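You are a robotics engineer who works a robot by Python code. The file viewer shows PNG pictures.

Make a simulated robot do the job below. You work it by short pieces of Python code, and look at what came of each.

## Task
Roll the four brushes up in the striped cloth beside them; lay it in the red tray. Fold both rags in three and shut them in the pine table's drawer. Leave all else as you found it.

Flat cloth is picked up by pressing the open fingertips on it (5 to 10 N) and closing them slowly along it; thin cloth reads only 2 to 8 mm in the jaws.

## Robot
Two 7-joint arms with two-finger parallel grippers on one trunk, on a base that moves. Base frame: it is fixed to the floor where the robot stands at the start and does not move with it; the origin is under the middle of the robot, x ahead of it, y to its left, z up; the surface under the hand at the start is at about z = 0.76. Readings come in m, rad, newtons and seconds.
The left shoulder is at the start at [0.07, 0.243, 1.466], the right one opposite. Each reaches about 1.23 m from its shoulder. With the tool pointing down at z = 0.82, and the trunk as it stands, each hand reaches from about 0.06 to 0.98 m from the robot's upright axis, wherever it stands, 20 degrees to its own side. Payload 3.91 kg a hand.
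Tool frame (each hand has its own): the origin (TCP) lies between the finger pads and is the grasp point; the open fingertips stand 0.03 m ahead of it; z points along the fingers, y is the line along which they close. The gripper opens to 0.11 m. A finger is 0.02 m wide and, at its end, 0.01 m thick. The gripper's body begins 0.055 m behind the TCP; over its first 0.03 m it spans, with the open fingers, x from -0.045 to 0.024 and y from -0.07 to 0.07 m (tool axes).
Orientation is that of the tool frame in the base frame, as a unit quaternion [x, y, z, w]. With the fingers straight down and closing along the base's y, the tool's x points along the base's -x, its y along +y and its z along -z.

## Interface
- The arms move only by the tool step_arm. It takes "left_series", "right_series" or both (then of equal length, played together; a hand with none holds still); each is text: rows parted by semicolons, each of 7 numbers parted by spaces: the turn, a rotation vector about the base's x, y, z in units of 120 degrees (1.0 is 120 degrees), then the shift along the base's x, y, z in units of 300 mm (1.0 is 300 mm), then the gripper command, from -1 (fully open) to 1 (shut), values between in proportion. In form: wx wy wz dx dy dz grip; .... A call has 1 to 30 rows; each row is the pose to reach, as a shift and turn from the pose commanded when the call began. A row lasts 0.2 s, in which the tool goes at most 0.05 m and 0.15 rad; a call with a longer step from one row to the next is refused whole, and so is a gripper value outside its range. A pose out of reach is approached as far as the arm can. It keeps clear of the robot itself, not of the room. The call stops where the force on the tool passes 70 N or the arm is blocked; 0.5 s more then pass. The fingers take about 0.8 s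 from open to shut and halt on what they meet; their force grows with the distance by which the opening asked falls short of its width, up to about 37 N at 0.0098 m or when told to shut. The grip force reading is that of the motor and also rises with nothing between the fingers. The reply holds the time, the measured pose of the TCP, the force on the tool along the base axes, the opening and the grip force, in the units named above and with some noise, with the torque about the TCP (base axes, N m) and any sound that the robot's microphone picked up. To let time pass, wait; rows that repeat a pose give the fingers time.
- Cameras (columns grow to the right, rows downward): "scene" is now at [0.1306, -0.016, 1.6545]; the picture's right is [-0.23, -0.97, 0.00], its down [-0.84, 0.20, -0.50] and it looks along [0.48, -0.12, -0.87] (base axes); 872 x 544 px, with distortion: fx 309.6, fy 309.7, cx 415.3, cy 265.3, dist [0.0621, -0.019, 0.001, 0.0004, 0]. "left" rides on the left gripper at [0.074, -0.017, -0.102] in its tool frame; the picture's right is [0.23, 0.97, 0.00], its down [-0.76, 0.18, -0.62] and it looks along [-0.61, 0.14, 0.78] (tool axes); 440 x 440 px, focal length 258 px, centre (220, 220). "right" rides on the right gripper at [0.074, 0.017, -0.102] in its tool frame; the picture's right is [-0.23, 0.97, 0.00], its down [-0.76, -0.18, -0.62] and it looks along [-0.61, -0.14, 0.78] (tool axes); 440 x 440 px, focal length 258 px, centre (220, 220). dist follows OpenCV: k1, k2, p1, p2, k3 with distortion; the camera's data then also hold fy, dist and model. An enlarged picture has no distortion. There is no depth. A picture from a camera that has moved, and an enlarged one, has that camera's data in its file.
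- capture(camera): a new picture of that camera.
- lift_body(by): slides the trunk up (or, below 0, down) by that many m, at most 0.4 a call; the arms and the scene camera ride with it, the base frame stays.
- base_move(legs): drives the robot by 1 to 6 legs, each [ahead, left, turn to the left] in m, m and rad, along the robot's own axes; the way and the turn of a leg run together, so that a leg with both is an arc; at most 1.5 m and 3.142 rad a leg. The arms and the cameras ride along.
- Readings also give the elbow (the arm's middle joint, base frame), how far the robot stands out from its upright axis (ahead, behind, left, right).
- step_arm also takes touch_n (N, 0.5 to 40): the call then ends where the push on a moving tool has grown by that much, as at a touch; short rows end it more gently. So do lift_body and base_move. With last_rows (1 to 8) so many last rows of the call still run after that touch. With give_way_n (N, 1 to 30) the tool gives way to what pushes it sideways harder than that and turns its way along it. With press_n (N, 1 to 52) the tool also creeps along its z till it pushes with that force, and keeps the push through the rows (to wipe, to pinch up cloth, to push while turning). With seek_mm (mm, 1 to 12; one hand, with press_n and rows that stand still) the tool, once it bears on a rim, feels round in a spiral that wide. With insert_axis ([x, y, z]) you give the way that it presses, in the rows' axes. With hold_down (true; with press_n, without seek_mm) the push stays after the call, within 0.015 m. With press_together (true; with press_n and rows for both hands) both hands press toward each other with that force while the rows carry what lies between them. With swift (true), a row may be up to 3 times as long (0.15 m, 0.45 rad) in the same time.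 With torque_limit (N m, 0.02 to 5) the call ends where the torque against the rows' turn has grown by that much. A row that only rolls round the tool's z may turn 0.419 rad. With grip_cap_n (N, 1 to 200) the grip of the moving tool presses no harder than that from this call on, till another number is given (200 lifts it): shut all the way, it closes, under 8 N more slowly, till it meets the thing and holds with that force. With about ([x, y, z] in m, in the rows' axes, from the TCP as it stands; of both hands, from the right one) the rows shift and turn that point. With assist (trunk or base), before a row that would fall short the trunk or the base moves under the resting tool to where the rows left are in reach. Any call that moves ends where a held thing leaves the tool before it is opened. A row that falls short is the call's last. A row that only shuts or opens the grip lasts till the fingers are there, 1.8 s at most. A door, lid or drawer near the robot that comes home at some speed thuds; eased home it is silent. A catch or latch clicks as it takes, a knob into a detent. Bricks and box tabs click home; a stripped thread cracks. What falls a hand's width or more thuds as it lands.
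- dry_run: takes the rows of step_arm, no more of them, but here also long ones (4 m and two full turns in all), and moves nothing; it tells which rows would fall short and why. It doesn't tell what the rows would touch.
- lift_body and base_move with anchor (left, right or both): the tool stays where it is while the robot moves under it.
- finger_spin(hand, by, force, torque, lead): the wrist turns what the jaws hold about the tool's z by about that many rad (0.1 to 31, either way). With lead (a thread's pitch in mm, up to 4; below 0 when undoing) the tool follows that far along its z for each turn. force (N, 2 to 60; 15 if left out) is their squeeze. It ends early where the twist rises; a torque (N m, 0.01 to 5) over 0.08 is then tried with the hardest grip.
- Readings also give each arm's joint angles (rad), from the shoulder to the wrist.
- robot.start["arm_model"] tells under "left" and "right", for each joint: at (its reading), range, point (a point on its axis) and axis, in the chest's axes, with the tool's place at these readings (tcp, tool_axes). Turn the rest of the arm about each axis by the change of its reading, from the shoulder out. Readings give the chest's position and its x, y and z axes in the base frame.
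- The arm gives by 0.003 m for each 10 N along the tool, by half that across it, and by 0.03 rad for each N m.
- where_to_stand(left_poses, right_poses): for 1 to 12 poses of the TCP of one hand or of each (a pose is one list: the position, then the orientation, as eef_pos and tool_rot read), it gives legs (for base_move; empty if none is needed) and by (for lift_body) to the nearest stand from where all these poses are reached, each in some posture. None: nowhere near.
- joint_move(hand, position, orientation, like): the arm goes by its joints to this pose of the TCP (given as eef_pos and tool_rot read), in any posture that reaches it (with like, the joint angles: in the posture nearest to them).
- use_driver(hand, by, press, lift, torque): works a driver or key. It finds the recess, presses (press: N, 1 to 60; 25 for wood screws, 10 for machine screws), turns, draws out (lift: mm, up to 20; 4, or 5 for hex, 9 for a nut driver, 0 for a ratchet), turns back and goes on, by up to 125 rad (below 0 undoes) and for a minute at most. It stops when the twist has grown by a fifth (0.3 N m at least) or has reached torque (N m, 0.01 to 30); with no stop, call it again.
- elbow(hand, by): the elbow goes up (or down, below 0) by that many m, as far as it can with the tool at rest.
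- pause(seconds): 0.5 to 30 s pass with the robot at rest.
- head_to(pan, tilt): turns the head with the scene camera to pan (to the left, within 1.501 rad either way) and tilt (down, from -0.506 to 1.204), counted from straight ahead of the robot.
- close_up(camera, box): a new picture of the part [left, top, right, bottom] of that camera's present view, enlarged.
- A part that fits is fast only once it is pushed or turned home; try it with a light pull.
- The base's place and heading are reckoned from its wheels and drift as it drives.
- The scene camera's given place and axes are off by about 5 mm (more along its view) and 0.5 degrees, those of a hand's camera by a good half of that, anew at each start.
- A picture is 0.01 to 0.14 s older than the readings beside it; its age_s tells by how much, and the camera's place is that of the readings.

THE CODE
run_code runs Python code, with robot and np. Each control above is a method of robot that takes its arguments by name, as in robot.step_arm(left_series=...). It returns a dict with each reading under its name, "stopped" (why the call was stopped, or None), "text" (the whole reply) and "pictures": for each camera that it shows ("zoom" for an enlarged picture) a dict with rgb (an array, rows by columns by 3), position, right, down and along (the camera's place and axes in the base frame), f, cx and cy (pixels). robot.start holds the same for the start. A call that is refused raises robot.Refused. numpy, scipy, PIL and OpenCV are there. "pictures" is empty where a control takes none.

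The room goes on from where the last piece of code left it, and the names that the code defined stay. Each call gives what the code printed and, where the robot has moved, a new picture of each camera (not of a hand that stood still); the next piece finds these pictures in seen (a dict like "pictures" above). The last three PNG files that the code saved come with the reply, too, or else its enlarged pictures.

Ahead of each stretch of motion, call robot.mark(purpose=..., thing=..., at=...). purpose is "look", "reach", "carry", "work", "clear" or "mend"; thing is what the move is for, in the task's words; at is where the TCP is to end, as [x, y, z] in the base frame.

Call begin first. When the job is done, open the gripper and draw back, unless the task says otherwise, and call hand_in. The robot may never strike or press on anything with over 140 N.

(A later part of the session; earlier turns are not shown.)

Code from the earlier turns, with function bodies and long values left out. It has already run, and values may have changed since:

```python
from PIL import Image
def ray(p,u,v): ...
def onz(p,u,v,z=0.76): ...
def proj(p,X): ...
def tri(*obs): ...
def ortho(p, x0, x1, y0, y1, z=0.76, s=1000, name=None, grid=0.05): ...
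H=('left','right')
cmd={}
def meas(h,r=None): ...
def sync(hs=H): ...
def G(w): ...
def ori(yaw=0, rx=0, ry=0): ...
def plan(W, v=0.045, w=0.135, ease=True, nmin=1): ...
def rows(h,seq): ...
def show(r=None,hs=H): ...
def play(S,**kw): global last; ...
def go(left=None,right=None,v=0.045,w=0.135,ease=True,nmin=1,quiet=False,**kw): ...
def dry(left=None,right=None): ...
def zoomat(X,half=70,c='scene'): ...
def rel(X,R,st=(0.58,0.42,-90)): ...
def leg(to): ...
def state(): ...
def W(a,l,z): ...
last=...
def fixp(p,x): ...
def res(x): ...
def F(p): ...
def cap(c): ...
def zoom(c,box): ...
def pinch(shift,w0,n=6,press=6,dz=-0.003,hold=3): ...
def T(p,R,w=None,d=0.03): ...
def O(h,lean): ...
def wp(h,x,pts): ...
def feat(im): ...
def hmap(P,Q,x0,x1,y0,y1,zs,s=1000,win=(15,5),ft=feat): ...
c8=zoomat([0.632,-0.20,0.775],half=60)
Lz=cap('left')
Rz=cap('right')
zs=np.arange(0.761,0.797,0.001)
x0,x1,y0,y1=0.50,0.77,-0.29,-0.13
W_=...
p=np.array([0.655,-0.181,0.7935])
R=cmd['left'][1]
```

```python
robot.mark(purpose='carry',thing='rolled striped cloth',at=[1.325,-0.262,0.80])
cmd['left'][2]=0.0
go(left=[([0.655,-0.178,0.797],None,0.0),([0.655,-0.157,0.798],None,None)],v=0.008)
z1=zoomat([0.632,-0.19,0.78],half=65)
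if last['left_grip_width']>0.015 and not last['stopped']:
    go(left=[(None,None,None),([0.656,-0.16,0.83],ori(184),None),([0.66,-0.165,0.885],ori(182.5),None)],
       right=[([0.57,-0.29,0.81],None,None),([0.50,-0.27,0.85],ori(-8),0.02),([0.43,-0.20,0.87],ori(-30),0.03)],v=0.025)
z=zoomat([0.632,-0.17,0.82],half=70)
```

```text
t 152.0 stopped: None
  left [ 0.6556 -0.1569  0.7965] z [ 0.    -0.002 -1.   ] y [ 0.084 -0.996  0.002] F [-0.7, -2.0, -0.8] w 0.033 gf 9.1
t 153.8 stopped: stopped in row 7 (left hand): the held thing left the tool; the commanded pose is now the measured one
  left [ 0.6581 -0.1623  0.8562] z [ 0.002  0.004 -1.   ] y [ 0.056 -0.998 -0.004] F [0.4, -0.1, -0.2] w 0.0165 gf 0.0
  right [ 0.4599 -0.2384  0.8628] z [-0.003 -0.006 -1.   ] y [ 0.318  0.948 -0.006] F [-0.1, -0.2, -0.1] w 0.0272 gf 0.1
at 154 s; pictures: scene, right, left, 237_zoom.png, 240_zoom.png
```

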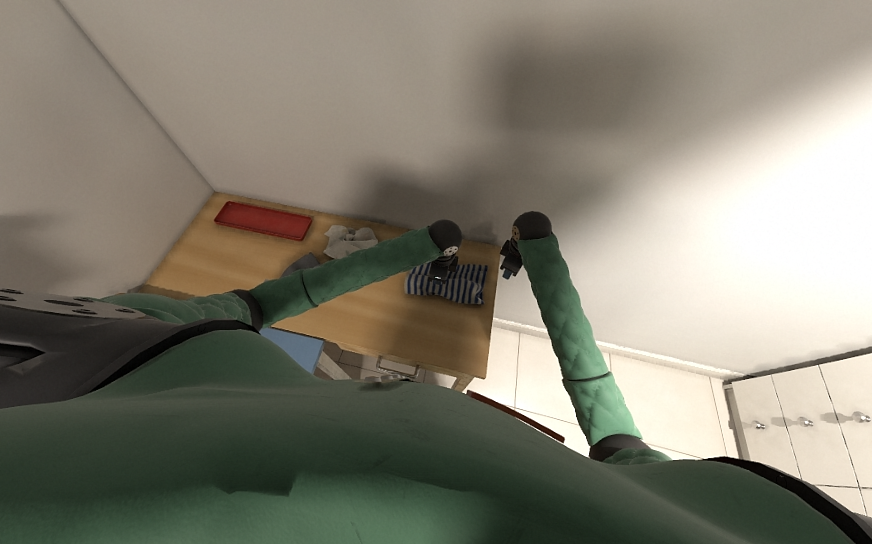

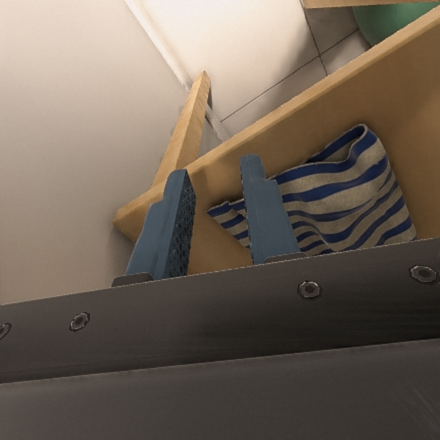

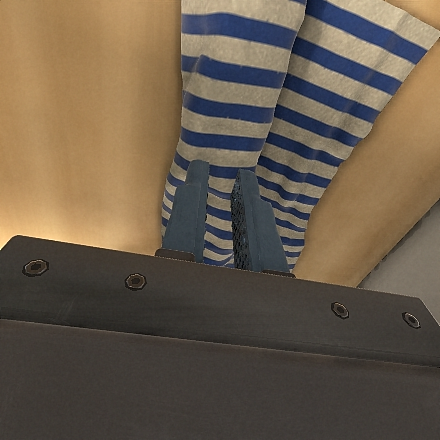

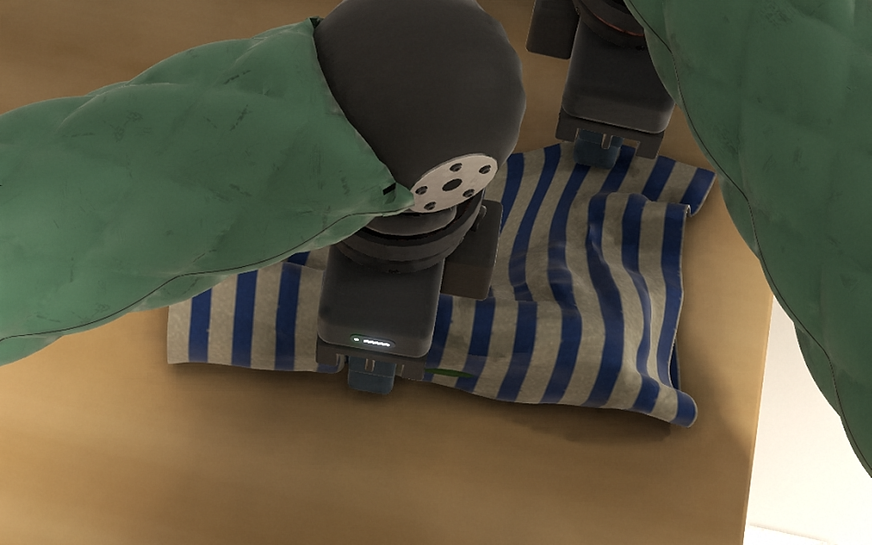

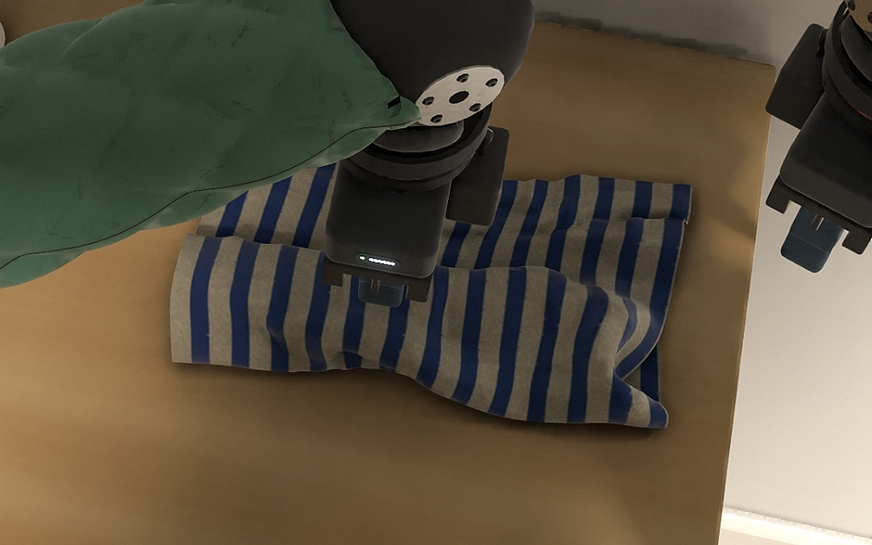

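```python
print([l for l in last['text'].split('\n') if 'sound' in l or 'thud' in l or 'stop' in l])
c9=zoomat([0.632,-0.19,0.775],half=60);Lz=zoom('left',[110,0,440,330]);Rz=zoom('right',[190,80,440,330])
zs=np.arange(0.761,0.81,0.001)
x0,x1,y0,y1=0.50,0.77,-0.26,-0.10
for nm,Q in (('L',Lz),('R',Rz)):
    Hh,Cc=hmap(c9,Q,x0,x1,y0,y1,zs,win=(21,3))
    print(nm,'y:   ',' '.join('%3d'%round(-1000*(y1-j/1000)) for j in range(15,145,5)))
    for i in range(20,265,15):
        if (Cc[i,15:145]>0.8).mean()>0.25: print('%.3f   '%(x1-i/1000),' '.join('%3d'%round((Hh[i,j]-0.76)*1000) if Cc[i,j]>0.8 else '  .' for j in range(15,145,5)))
ortho(c9,0.47,0.79,-0.32,-0.10,z=0.770,s=2500,name='o1.png',grid=0.02);Image.fromarray(np.hstack([Rz['rgb'],Lz['rgb']])).save('o2.png');Image.fromarray(c9['rgb']).save('o3.png')
```

```text
['stops so far: 1', 'stopped in row 7 (left hand): the held thing left the tool; the commanded pose is now the measured one']
L y:    115 120 125 130 135 140 145 150 155 160 165 170 175 180 185 190 195 200 205 210 215 220 225 230 235 240
0.735      .   .   .   .   .   .  25   2  32  32  30  28  26  24   .   .   4   1   1   1   1   1   1   1   .   .
0.720      .   8   8  15  37  33  35  35  34  33  32  30  28  26  18   .   .   1   1   2   2   2   1   2   1   .
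0.705      .   .   6  10  29  35  36  35  35  33  32  31  29  27  23   .   .   1   1   2   2   2   1   2   4   4
0.690      .   .   6   9  35  38  38  37  35  34  30   .   .   .   .   .   .   .   .   .   .   .   .   .   .   .
0.675      .   .   .  12  36  40  40  38  38  37  37  36   .   .   .   .   .   .   .   .   .   .   .   .   .   .
0.660      .   .   .   .  35  39  40  41  39  39   .   .   .   .   .  11   .   .   .   .   .   .   .   .   .   .
0.630      .   .   .   .  29  31   1   1   .   .   .   .   .   .   .   .   .   4  28  28   2   2   3   7   .   .
0.600      .   .   .   .   .  22  23   .   .   .   .   .   .   .   .   .   .   .   .   .   .   .   2   2   1   1
R y:    115 120 125 130 135 140 145 150 155 160 165 170 175 180 185 190 195 200 205 210 215 220 225 230 235 240
0.630      .   .   .   .  11  12  12  14   .  18   .   .   8  10   9   .   .   .   1   3   .   .   .   .   .   .
0.615      .   .   .   .   4   6   9  27  28  31  17  20  22  24   6   .   .   .  18   2   3   4   5   .   .   .
0.600      .   .   .   .   .   4   .  25  27  12   .  35  37  39  24  24  23  21  33  19  19   3   4   .   .   .
0.585      .   .   .   .   1   4   .  40  41  43  29  17  18  39  41  41  40   .   .  34  19  20  21   .   .   .
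0.570      .   .   .  11   .  34  36  22  25   .   .   .  50  37  39  39  37   9   3   .  36   3   .   .   .   .
0.555      .   .   .   .   .   7  49  10   9   8   7   5   3   3  37  36  33   1   .   .  38   4   .   .   .   .
0.540      .   .   .   .   .  26  30  29   7   8  39   7   3   .   .   .  45  42  36  30   5   .   .   .   .   .
0.525      .   .   .   .  18   .  29  43   .   .   1  41  41   .   .  37  37  36  33  30   1   .   .   .   .   .
0.510      .   .   .   .   .  20   5   5   4   1   1   1   1   1   1   .   1   2   1   1   1   1   .   .   .   .
at 154 s; pictures: o1.png, o2.png, o3.png
```

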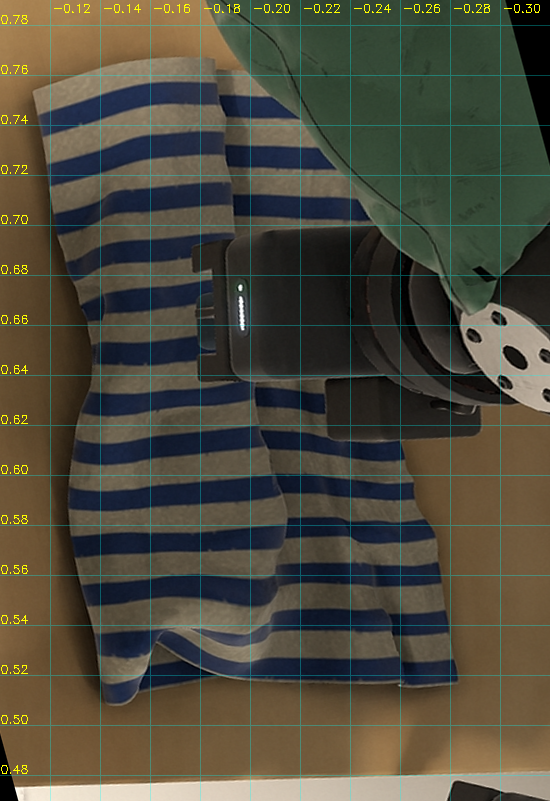

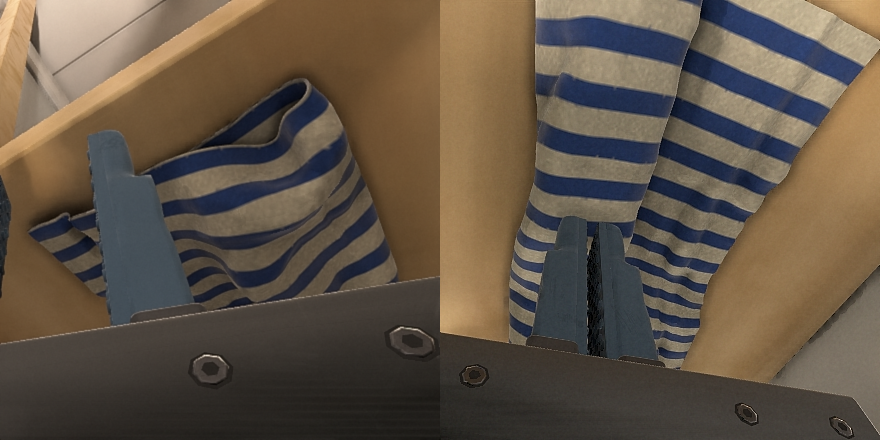

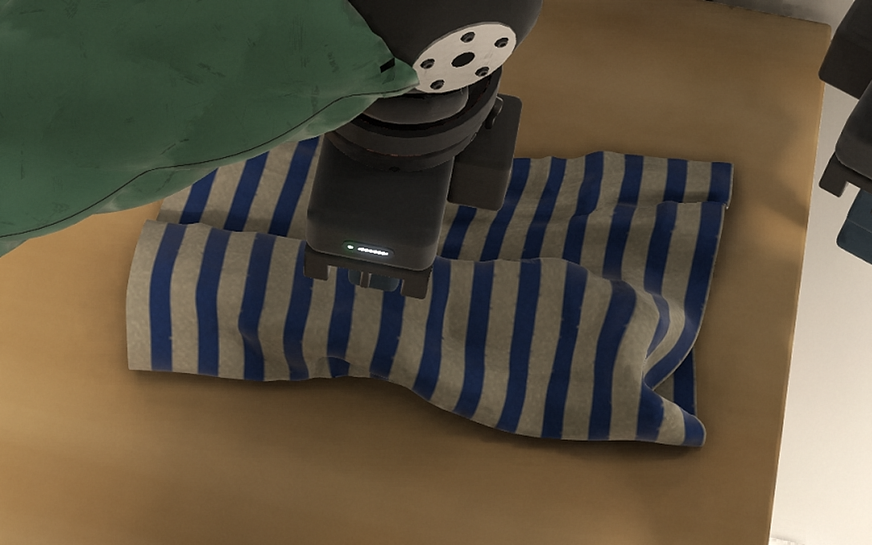

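```python
Lq=cap('left')
print('tail edge L',[onz(Lz,*q,0.761) for q in [(439,40),(390,105),(345,178),(300,238),(265,295)]])
print('tail edge scene',[onz(c9,*q,0.761) for q in [(733,163),(680,160),(605,152),(540,158)]])
```

```text
tail edge L [array([ 0.761 , -0.2717,  0.761 ]), array([ 0.7325, -0.2688,  0.761 ]), array([ 0.6939, -0.2701,  0.761 ]), array([ 0.6522, -0.2666,  0.761 ]), array([ 0.6034, -0.2678,  0.761 ])]
tail edge scene [array([ 0.5159, -0.2887,  0.761 ]), array([ 0.5396, -0.284 ,  0.761 ]), array([ 0.5737, -0.2792,  0.761 ]), array([ 0.602 , -0.2682,  0.761 ])]
at 154 s; pictures: none, as the robot has not moved
```

```python
robot.mark(purpose='mend',thing='striped cloth',at=[0.71,-0.248,0.792])
cmd['left'][2]=0.0
go(left=[([0.70,-0.235,0.85],ori(181.3),0.03),([0.71,-0.248,0.82],None,None),([0.71,-0.248,0.7965],None,None)],
   right=[([0.535,-0.255,0.85],ori(0),0.03),([0.558,-0.259,0.82],ori(1.3),None),([0.558,-0.259,0.7965],None,None)],v=0.03,grip_cap_n=200)
pinch({'left':[0,0.008,0],'right':[0,0.008,0]},0.030,dz=-0.004)
if min(last['left_grip_width'],last['right_grip_width'])>0.0012:
    pts=[(-0.225,0.80,0,0.0),(-0.17,0.86,0,None),(-0.11,0.875,0,None),(-0.05,0.85,0,None)]
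    go(left=wp('left',0.71,pts),right=wp('right',0.558,pts),v=0.025)
z=zoomat([0.632,-0.14,0.78],half=70)
```

```text
t 156.2 stopped: None
  left [ 0.7106 -0.2486  0.7962] z [-0.006  0.002 -1.   ] y [ 0.024 -1.    -0.002] F [0.4, -0.1, 0.1] w 0.0297 gf 0.1
  right [ 0.5588 -0.2588  0.7964] z [-0.004  0.002 -1.   ] y [-0.02   1.     0.002] F [0.2, 0.0, 0.1] w 0.0302 gf 0.2
t 158.5 stopped: None
  left [ 0.7107 -0.2417  0.7915] z [-0.004 -0.002 -1.   ] y [ 0.026 -1.     0.002] F [0.2, -1.5, 5.8] w 0.002 gf 36.5
  right [ 0.5588 -0.2515  0.7923] z [-0.002 -0.006 -1.   ] y [-0.024  1.    -0.006] F [0.8, -1.6, 5.9] w 0.0022 gf 37.2
t 161.2 stopped: None
  left [ 0.7102 -0.0466  0.8785] z [ 0.006  0.004 -1.   ] y [ 0.018 -1.    -0.004] F [0.5, 0.1, 0.2] w 0.002 gf 37.0
  right [ 0.5583 -0.0507  0.8786] z [ 0.004  0.008 -1.   ] y [-0.024  1.     0.008] F [-0.3, 0.1, 0.0] w 0.0022 gf 37.2
at 161 s; pictures: scene, right, left, 251_zoom.png
```

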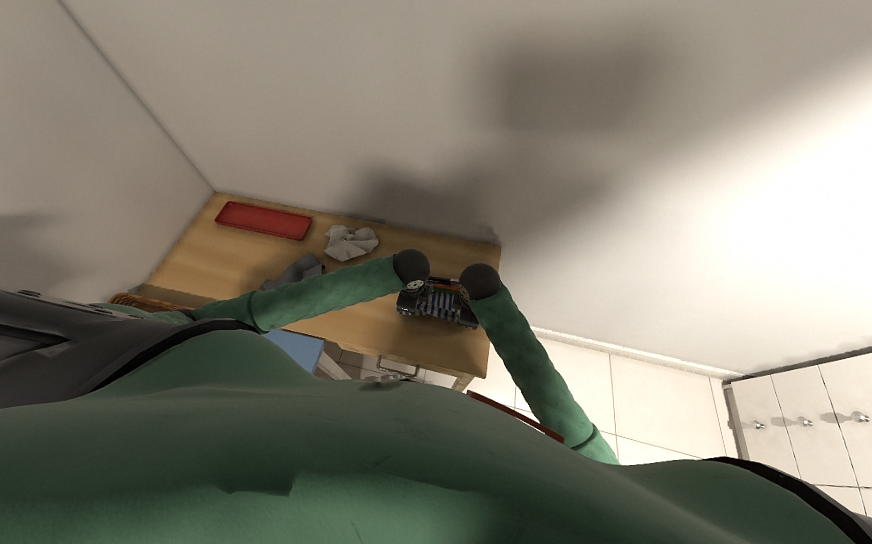

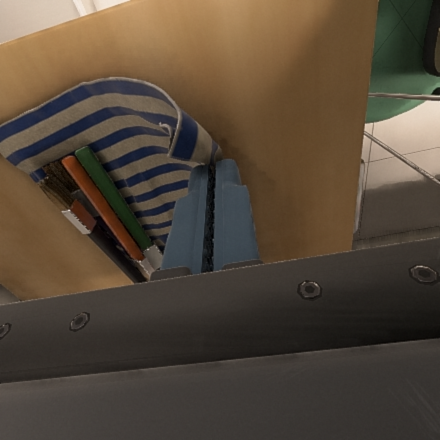

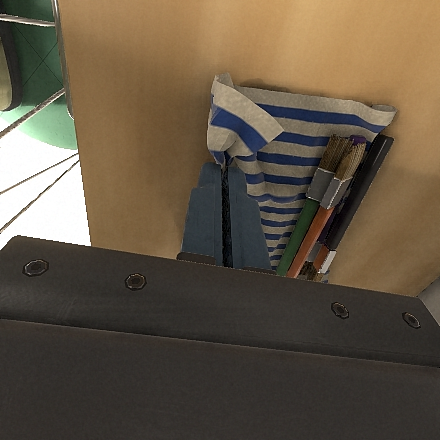

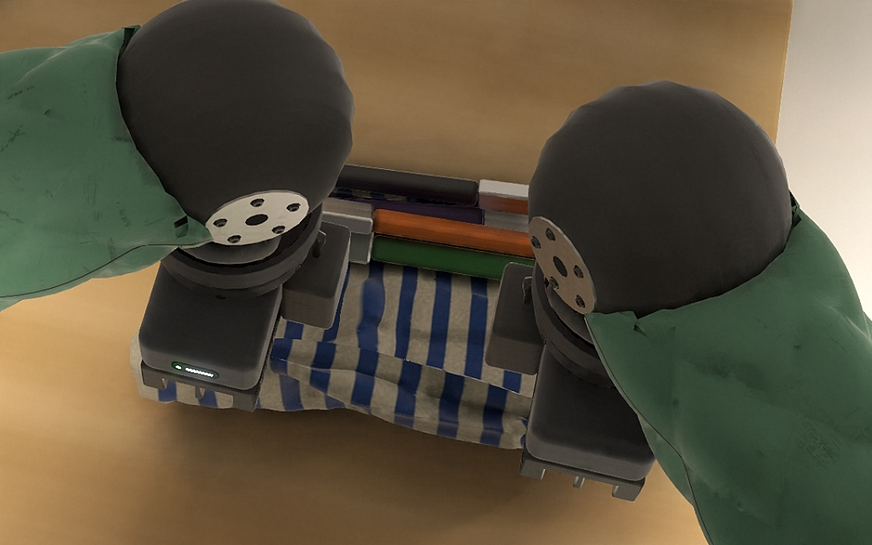

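```python
a7=zoom('right',[0,60,230,290]);b7=zoom('left',[200,60,430,290])
Image.fromarray(np.hstack([a7['rgb'],b7['rgb']])).save('o1.png')
Image.fromarray(np.hstack([ortho(a7,0.49,0.78,-0.22,-0.05,z=0.764,s=2400,grid=0.02),ortho(b7,0.49,0.78,-0.22,-0.05,z=0.764,s=2400,grid=0.02)])).save('o2.png')
```

```text
at 162 s; pictures: o1.png, o2.png
```

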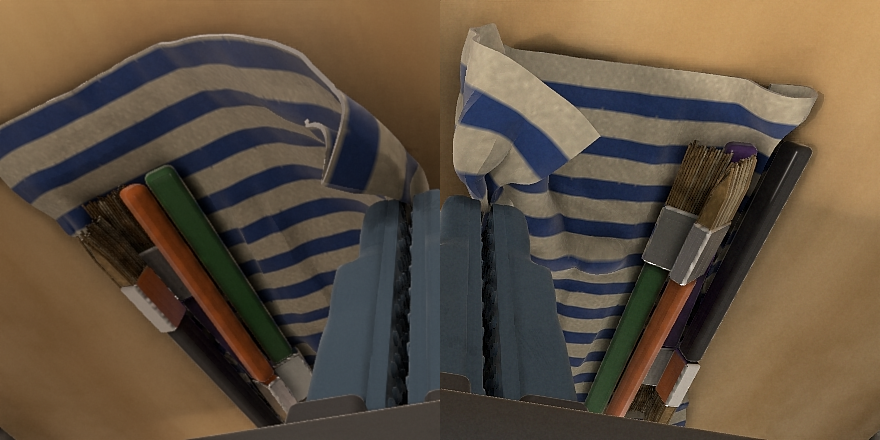

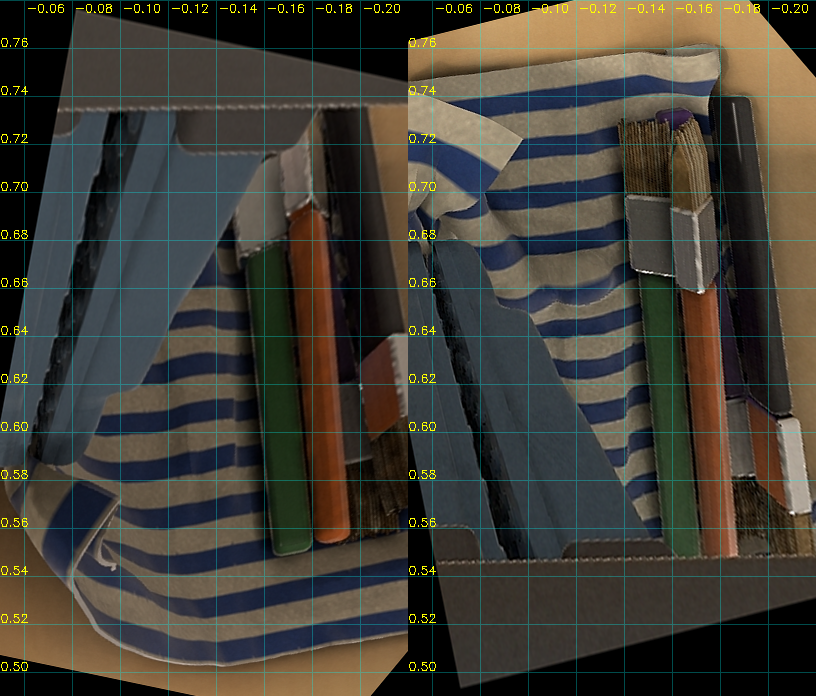

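```python
def wp2(h,x,pts,dy=0): return wp(h,x,[(y+dy,z,l,w) for y,z,l,w in pts])
pts=[(-0.005,0.81,0,0.0),(0.022,0.778,0,None),(0.026,0.768,0,None)]
go(left=wp2('left',0.71,pts,0.004),right=wp2('right',0.558,pts,-0.002),v=0.02)
for h in H: cmd[h][2]=0.002
pts=[(0.028,0.769,0,0.022)]
go(left=wp2('left',0.71,pts,0.004),right=wp2('right',0.558,pts,-0.002),nmin=3,quiet=True)
go(left=[([0.712,0.034,0.83],None,None),([0.76,-0.06,0.87],None,0.05),([0.78,-0.16,0.87],None,0.05)],right=[([0.556,0.024,0.83],None,None),([0.51,-0.07,0.87],None,0.05),([0.49,-0.18,0.87],None,0.05)],v=0.04)
c10=zoomat([0.632,-0.09,0.77],half=80)
ortho(c10,0.47,0.79,-0.26,0.09,z=0.764,s=2400,name='o1.png',grid=0.02);Image.fromarray(zoomat([0.632,-0.17,0.77],half=50)['rgb']).save('o2.png')
```

```text
t 163.3 stopped: None
  left [0.7096 0.0333 0.7964] z [ 0.006  0.004 -1.   ] y [ 0.018 -1.    -0.004] F [0.4, -0.2, 0.6] w 0.002 gf 36.7
  right [0.5576 0.0228 0.7967] z [ 0.004  0.008 -1.   ] y [-0.024  1.     0.008] F [0.1, -0.3, 0.2] w 0.0022 gf 37.3
t 166.7 stopped: None
  left [ 0.7802 -0.1578  0.8677] z [ 0.    -0.002 -1.   ] y [ 0.016 -1.     0.002] F [0.4, 0.4, 0.1] w 0.0493 gf 0.1
  right [ 0.4904 -0.1794  0.8687] z [-0.     0.006 -1.   ] y [-0.022  1.     0.006] F [0.3, -0.1, -0.1] w 0.0495 gf 0.1
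at 167 s; pictures: scene, right, left, o1.png, o2.png
```

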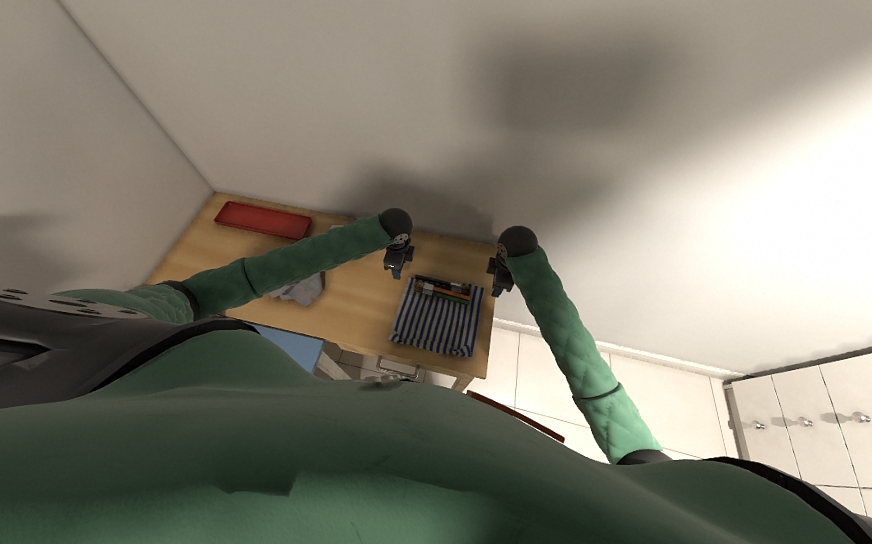

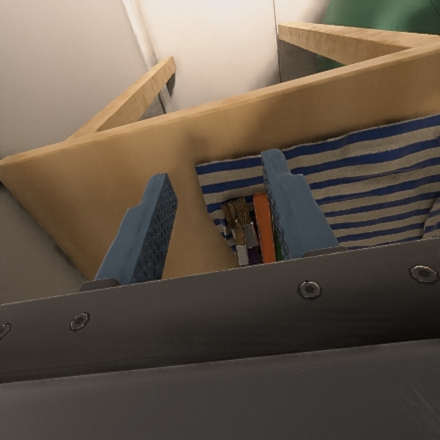

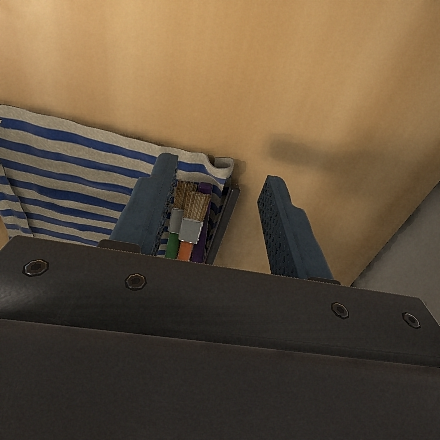

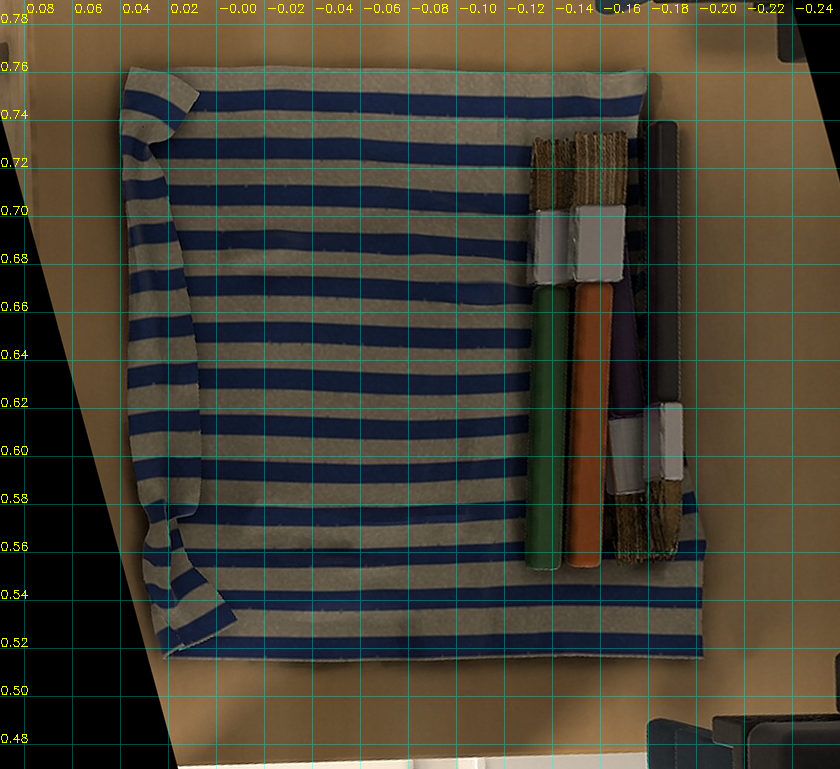

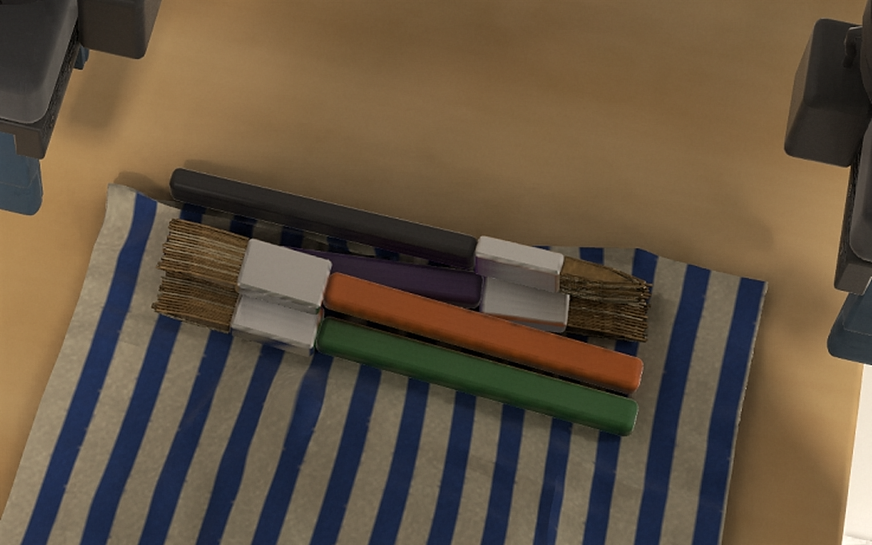

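```python
a8=zoom('right',[180,140,320,280]);b8=zoom('left',[130,130,270,270]);c11=zoomat([0.645,-0.16,0.77],half=40)
Image.fromarray(np.hstack([a8['rgb'],b8['rgb']])).save('o1.png');Image.fromarray(c11['rgb']).save('o2.png')
```

```text
at 167 s; pictures: o1.png, o2.png
```

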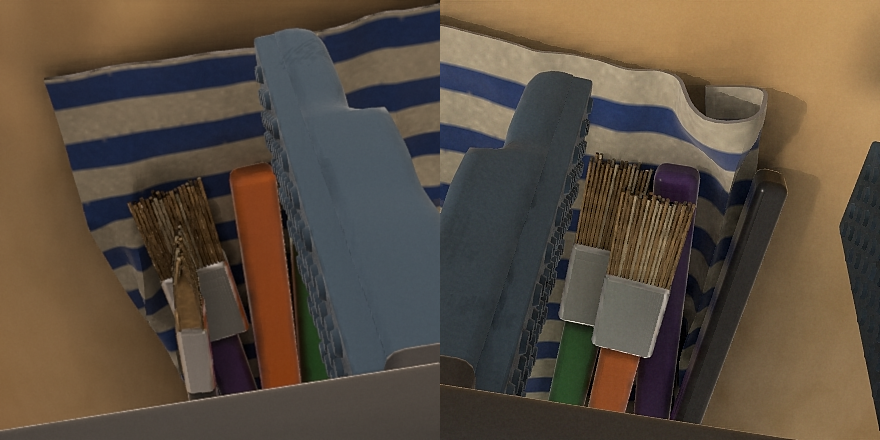

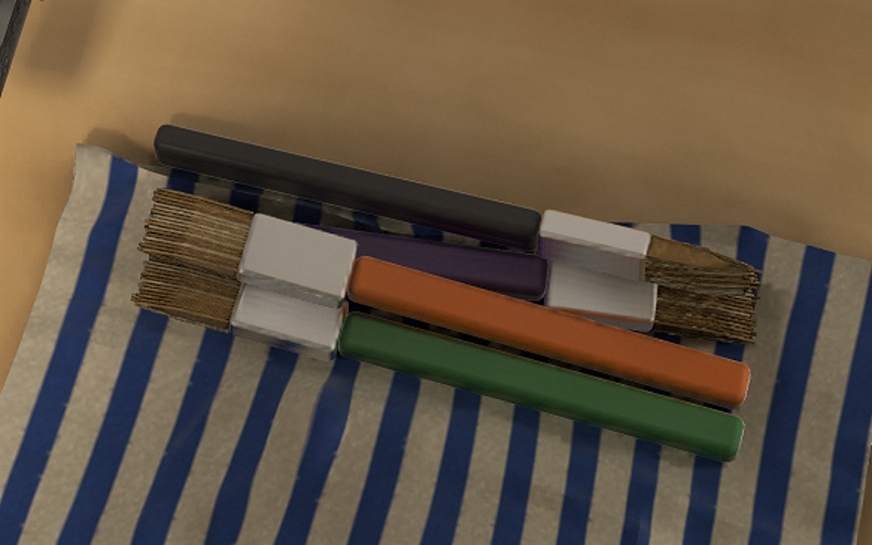

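```python
for n,o in [('orange end',((a8,251,170),(c11,746,375))),('orange ferr front',((b8,170,278),(c11,240,258))),('orange ferr back',((b8,230,290),(c11,256,214))),('orange junction front',((b8,153,345),(c11,346,286))),('orange junction back',((b8,210,357),(c11,357,242))),
 ('black ferr back',((a8,177,333),(c11,649,233))),('black ferr front',((a8,204,330),(c11,645,256))),('black end',((b8,333,175),(c11,160,133))),('green ferr front',((b8,132,245),(c11,233,320))),('purple ferr front',((a8,227,263),(c11,655,315)))]:
    print(n,tri(*o))
print('purple end',onz(b8,237,168,0.771),onz(b8,215,415,0.771),'purple head',onz(a8,165,190,0.768))
print('green',onz(c11,742,430,0.771),onz(c11,348,325,0.771),onz(b8,137,325,0.771))
print('far corner R',onz(a8,45,78,0.762),'L curl',onz(b8,327,95,0.768),onz(b8,266,86,0.761))
```

```text
orange end (array([ 0.5544, -0.1542,  0.7664]), [0.0012515201813871075, 0.001251520181387143])
orange ferr front (array([ 0.7035, -0.144 ,  0.784 ]), [0.0010830899882912028, 0.001083089988291212])
orange ferr back (array([ 0.7024, -0.1611,  0.7818]), [6.788266697228805e-05, 6.788266697227092e-05])
orange junction front (array([ 0.6725, -0.1438,  0.7811]), [0.0019359905004528197, 0.0019359905004528448])
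orange junction back (array([ 0.6721, -0.1607,  0.7801]), [1.994932222342349e-05, 1.994932222337841e-05])
black ferr back (array([ 0.5918, -0.1825,  0.7895]), [0.0015239696523983892, 0.0015239696523983])
black ferr front (array([ 0.5915, -0.1742,  0.7905]), [0.0013113830993731746, 0.001311383099373157])
black end (array([ 0.7387, -0.1845,  0.7679]), [0.0018554322649645043, 0.0018554322649645993])
green ferr front (array([ 0.702 , -0.131 ,  0.7699]), [0.0010241507038153228, 0.0010241507038153553])
purple ferr front (array([ 0.5841, -0.165 ,  0.7707]), [4.839192465033122e-05, 4.8391924650255896e-05])
purple end [ 0.7373 -0.1554  0.771 ] [ 0.6355 -0.1689  0.771 ] purple head [ 0.554  -0.1796  0.768 ]
green [ 0.5534 -0.1362  0.771 ] [ 0.669  -0.1386  0.771 ] [ 0.6718 -0.1359  0.771 ]
far corner R [ 0.5135 -0.2063  0.762 ] L curl [ 0.7633 -0.1743  0.768 ] [ 0.7587 -0.1585  0.761 ]
at 167 s; pictures: none, as the robot has not moved
```

```python
robot.mark(purpose='mend',thing='black brush',at=[0.652,-0.181,0.8035])
Rb=ori(177.7,0,5)
go(left=[T([0.68,-0.178,0.825],ori(178,0,4),0.022),T([0.65,-0.181,0.797],Rb,0.018)],right=[([0.46,-0.17,0.875],None,0.06)],v=0.035)
Lk=cap('left');ortho(Lk,0.56,0.76,-0.21,-0.11,z=0.782,s=4000,name='o1.png',grid=0.01);
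```

```text
t 168.8 stopped: None
  left [ 0.6528 -0.1796  0.8245] z [-0.078  0.006 -0.997] y [-0.04  -0.999 -0.002] F [0.8, -0.3, 0.3] w 0.0195 gf 0.1
  right [ 0.46   -0.1692  0.8727] z [ 0.002  0.004 -1.   ] y [-0.022  1.     0.004] F [0.3, 0.3, -0.3] w 0.0595 gf 0.0
at 169 s; pictures: scene, right, left, o1.png
```

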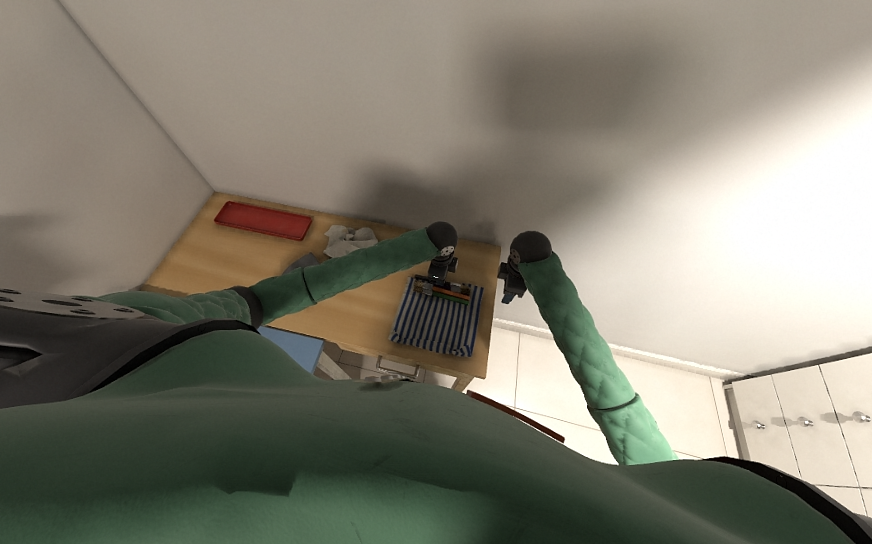

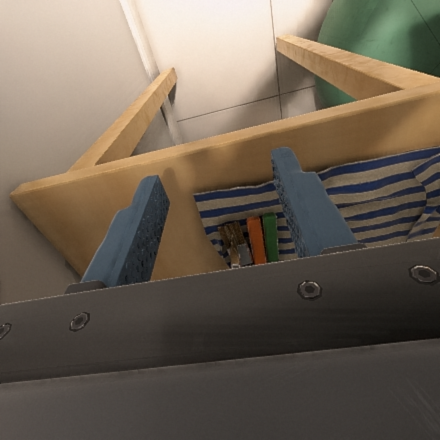

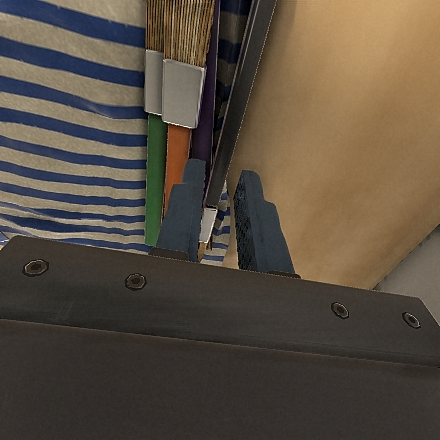

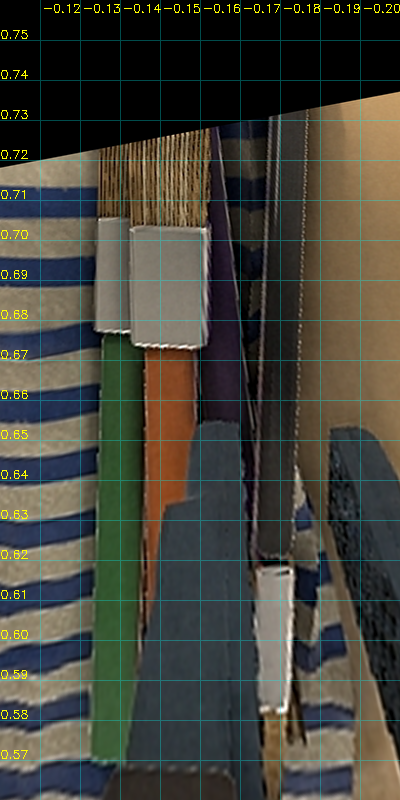

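```python
go(left=[T([0.65,-0.1812,0.776],Rb,0.018)],v=0.01,touch_n=3)
go(left=[(None,None,0.0)],nmin=2,grip_cap_n=15)
if last['left_grip_width']>0.006:
    Rp=ori(180.5,-45,0)
    go(left=[T([0.65,-0.178,0.80],Rb,0.0),T([0.642,-0.11,0.805],ori(180,-35,1)),T([0.640,-0.086,0.783],Rp)],v=0.025)
    go(left=[T([0.640,-0.086,0.769],Rp)],v=0.004,ease=False,touch_n=1.5)
z=zoomat([0.632,-0.12,0.78],half=60)
```

```text
t 170.0 stopped: None
  left [ 0.6531 -0.1791  0.8039] z [-0.078  0.006 -0.997] y [-0.04  -0.999 -0.002] F [0.5, -0.2, 0.1] w 0.0192 gf 0.0
t 171.2 stopped: None
  left [ 0.6528 -0.1797  0.804 ] z [-0.086  0.002 -0.996] y [-0.04  -0.999  0.002] F [0.6, 0.0, 0.3] w 0.0085 gf 24.1
t 173.5 stopped: None
  left [ 0.6403 -0.0623  0.8028] z [ 0.004 -0.706 -0.708] y [ 0.005 -0.708  0.706] F [0.0, 0.5, -0.3] w 0.0085 gf 24.9
t 175.0 stopped: stopped in row 4 (left hand): the force on the tool changed by as much as was asked; the commanded pose now lies on the row's line, as far along as the tool got
  left [ 0.6404 -0.0631  0.7929] z [ 0.006 -0.704 -0.71 ] y [ 0.004 -0.71   0.704] F [-0.2, 0.6, 1.1] w 0.0085 gf 24.7
at 175 s; pictures: scene, left, 275_zoom.png
```

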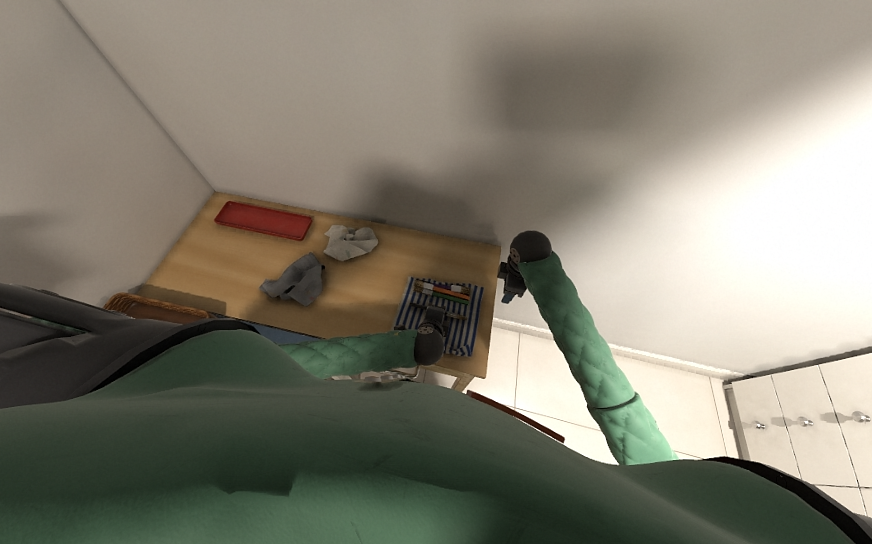

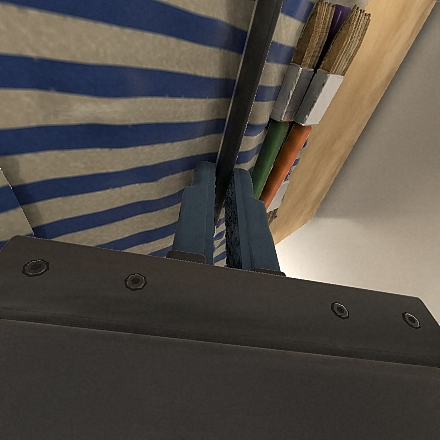

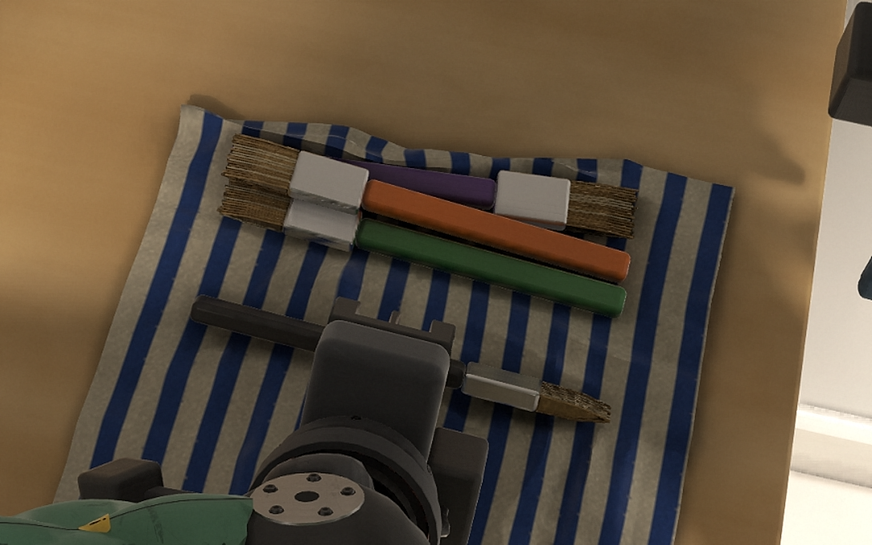

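```python
p,R,_=cmd['left']; up=np.array([0,-0.707,0.707]); back=np.array([0,0.707,0.707])
play({'left':[(p+0.003*up,R,0.013),(p+0.005*up,R,0.017),(p+0.005*up,R,0.017)]})
Ro=ori(180.5,0,-5)
robot.mark(purpose='mend',thing='orange brush',at=[0.652,-0.1525,0.8035])
go(left=[(p+0.005*up+np.array([0,0.015,0.004]),R,None),(p+0.005*up+np.array([0,0.022,0.03]),ori(180.5,-35),0.022),T([0.655,-0.145,0.81],ori(180.5,-5,-5),0.024),T([0.655,-0.1525,0.795],Ro,0.024)],v=0.025)
Lk=cap('left');ortho(Lk,0.56,0.76,-0.20,-0.05,z=0.775,s=4000,name='o1.png',grid=0.01);Image.fromarray(zoomat([0.632,-0.11,0.78],half=60)['rgb']).save('o2.png')
```

```text
t 178.2 stopped: None
  left [ 0.6517 -0.1524  0.8251] z [ 0.086 -0.001 -0.996] y [ 0.012 -1.     0.003] F [0.4, 0.3, 0.4] w 0.0235 gf 0.0
at 178 s; pictures: scene, left, o1.png, o2.png
```

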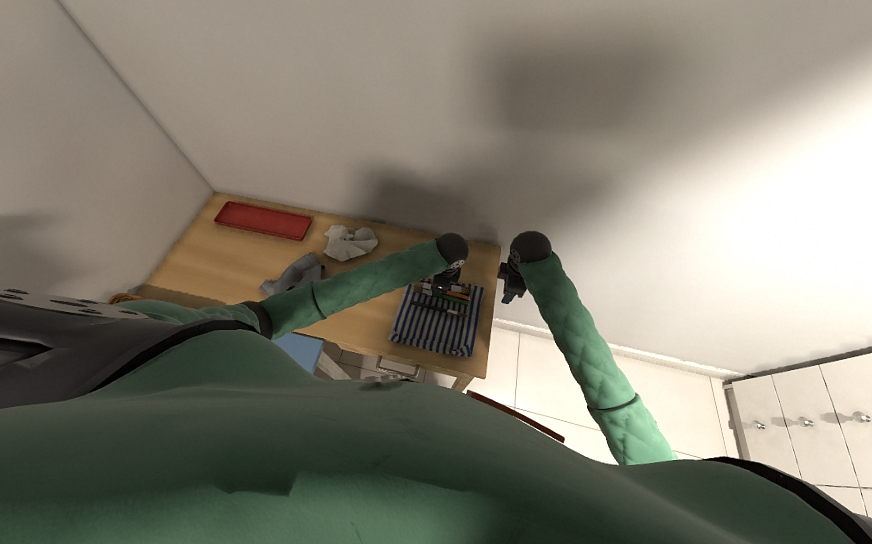

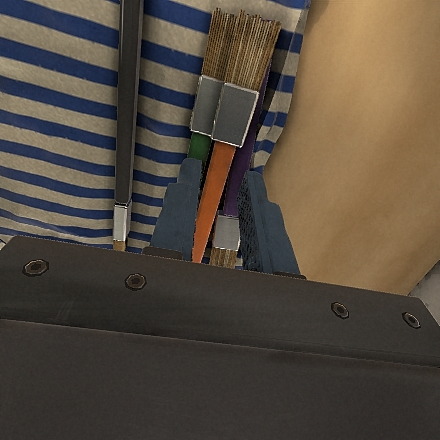

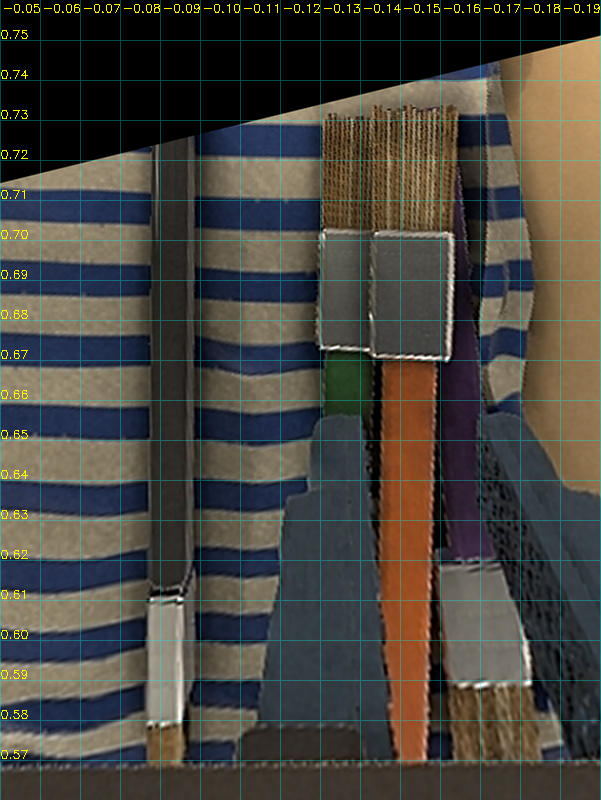

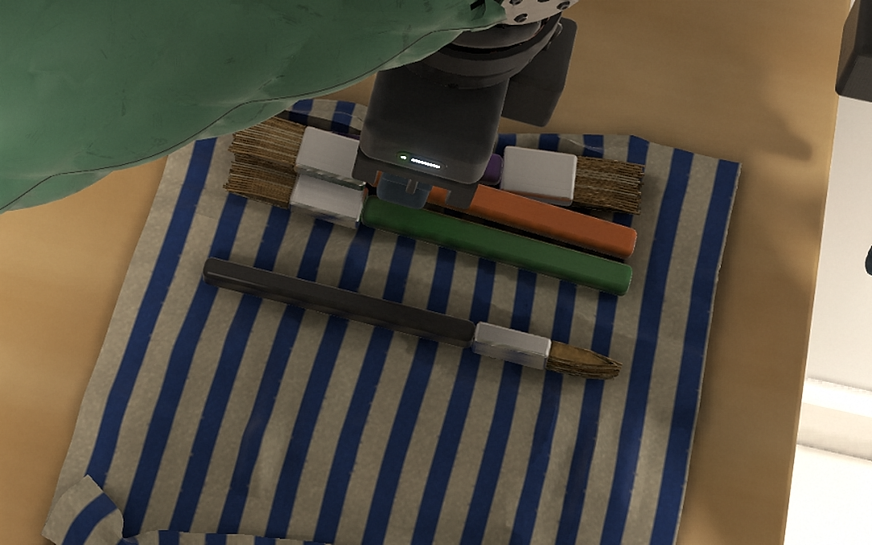

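```python
go(left=[T([0.655,-0.1525,0.773],Ro,0.024)],v=0.01,touch_n=3)
go(left=[(None,None,0.0)],nmin=2,grip_cap_n=15)
if last['left_grip_width']>0.009:
    R0=ori(180.3)
    go(left=[T([0.655,-0.152,0.788],Ro,0.0),T([0.649,-0.128,0.788],R0),T([0.648,-0.117,0.7745],R0),T([0.648,-0.108,0.7715],R0),T([0.648,-0.101,0.7715],R0),T([0.648,-0.107,0.7705],R0)],v=0.01)
    go(left=[T([0.648,-0.107,0.760],R0)],v=0.003,ease=False,touch_n=1.5)
z=zoomat([0.632,-0.11,0.78],half=60)
```

```text
t 179.6 stopped: None
  left [ 0.6516 -0.152   0.8024] z [ 0.086 -0.002 -0.996] y [ 0.01  -1.     0.002] F [0.6, -0.4, 0.3] w 0.0235 gf 0.0
t 180.9 stopped: None
  left [ 0.6516 -0.1518  0.8024] z [ 0.088 -0.005 -0.996] y [ 0.012 -1.     0.007] F [0.5, -0.1, 0.5] w 0.0123 gf 12.6
t 183.3 stopped: None
  left [ 0.6477 -0.107   0.8   ] z [ 0.002  0.    -1.   ] y [ 0.01 -1.    0.  ] F [0.4, 0.0, 0.1] w 0.0123 gf 12.3
t 184.7 stopped: stopped in row 4 (left hand): the force on the tool changed by as much as was asked; the commanded pose now lies on the row's line, as far along as the tool got
  left [ 0.6465 -0.1066  0.7931] z [ 0.002 -0.002 -1.   ] y [ 0.01  -1.     0.002] F [0.7, -0.4, 1.6] w 0.0123 gf 12.5
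at 185 s; pictures: scene, left, 288_zoom.png
```

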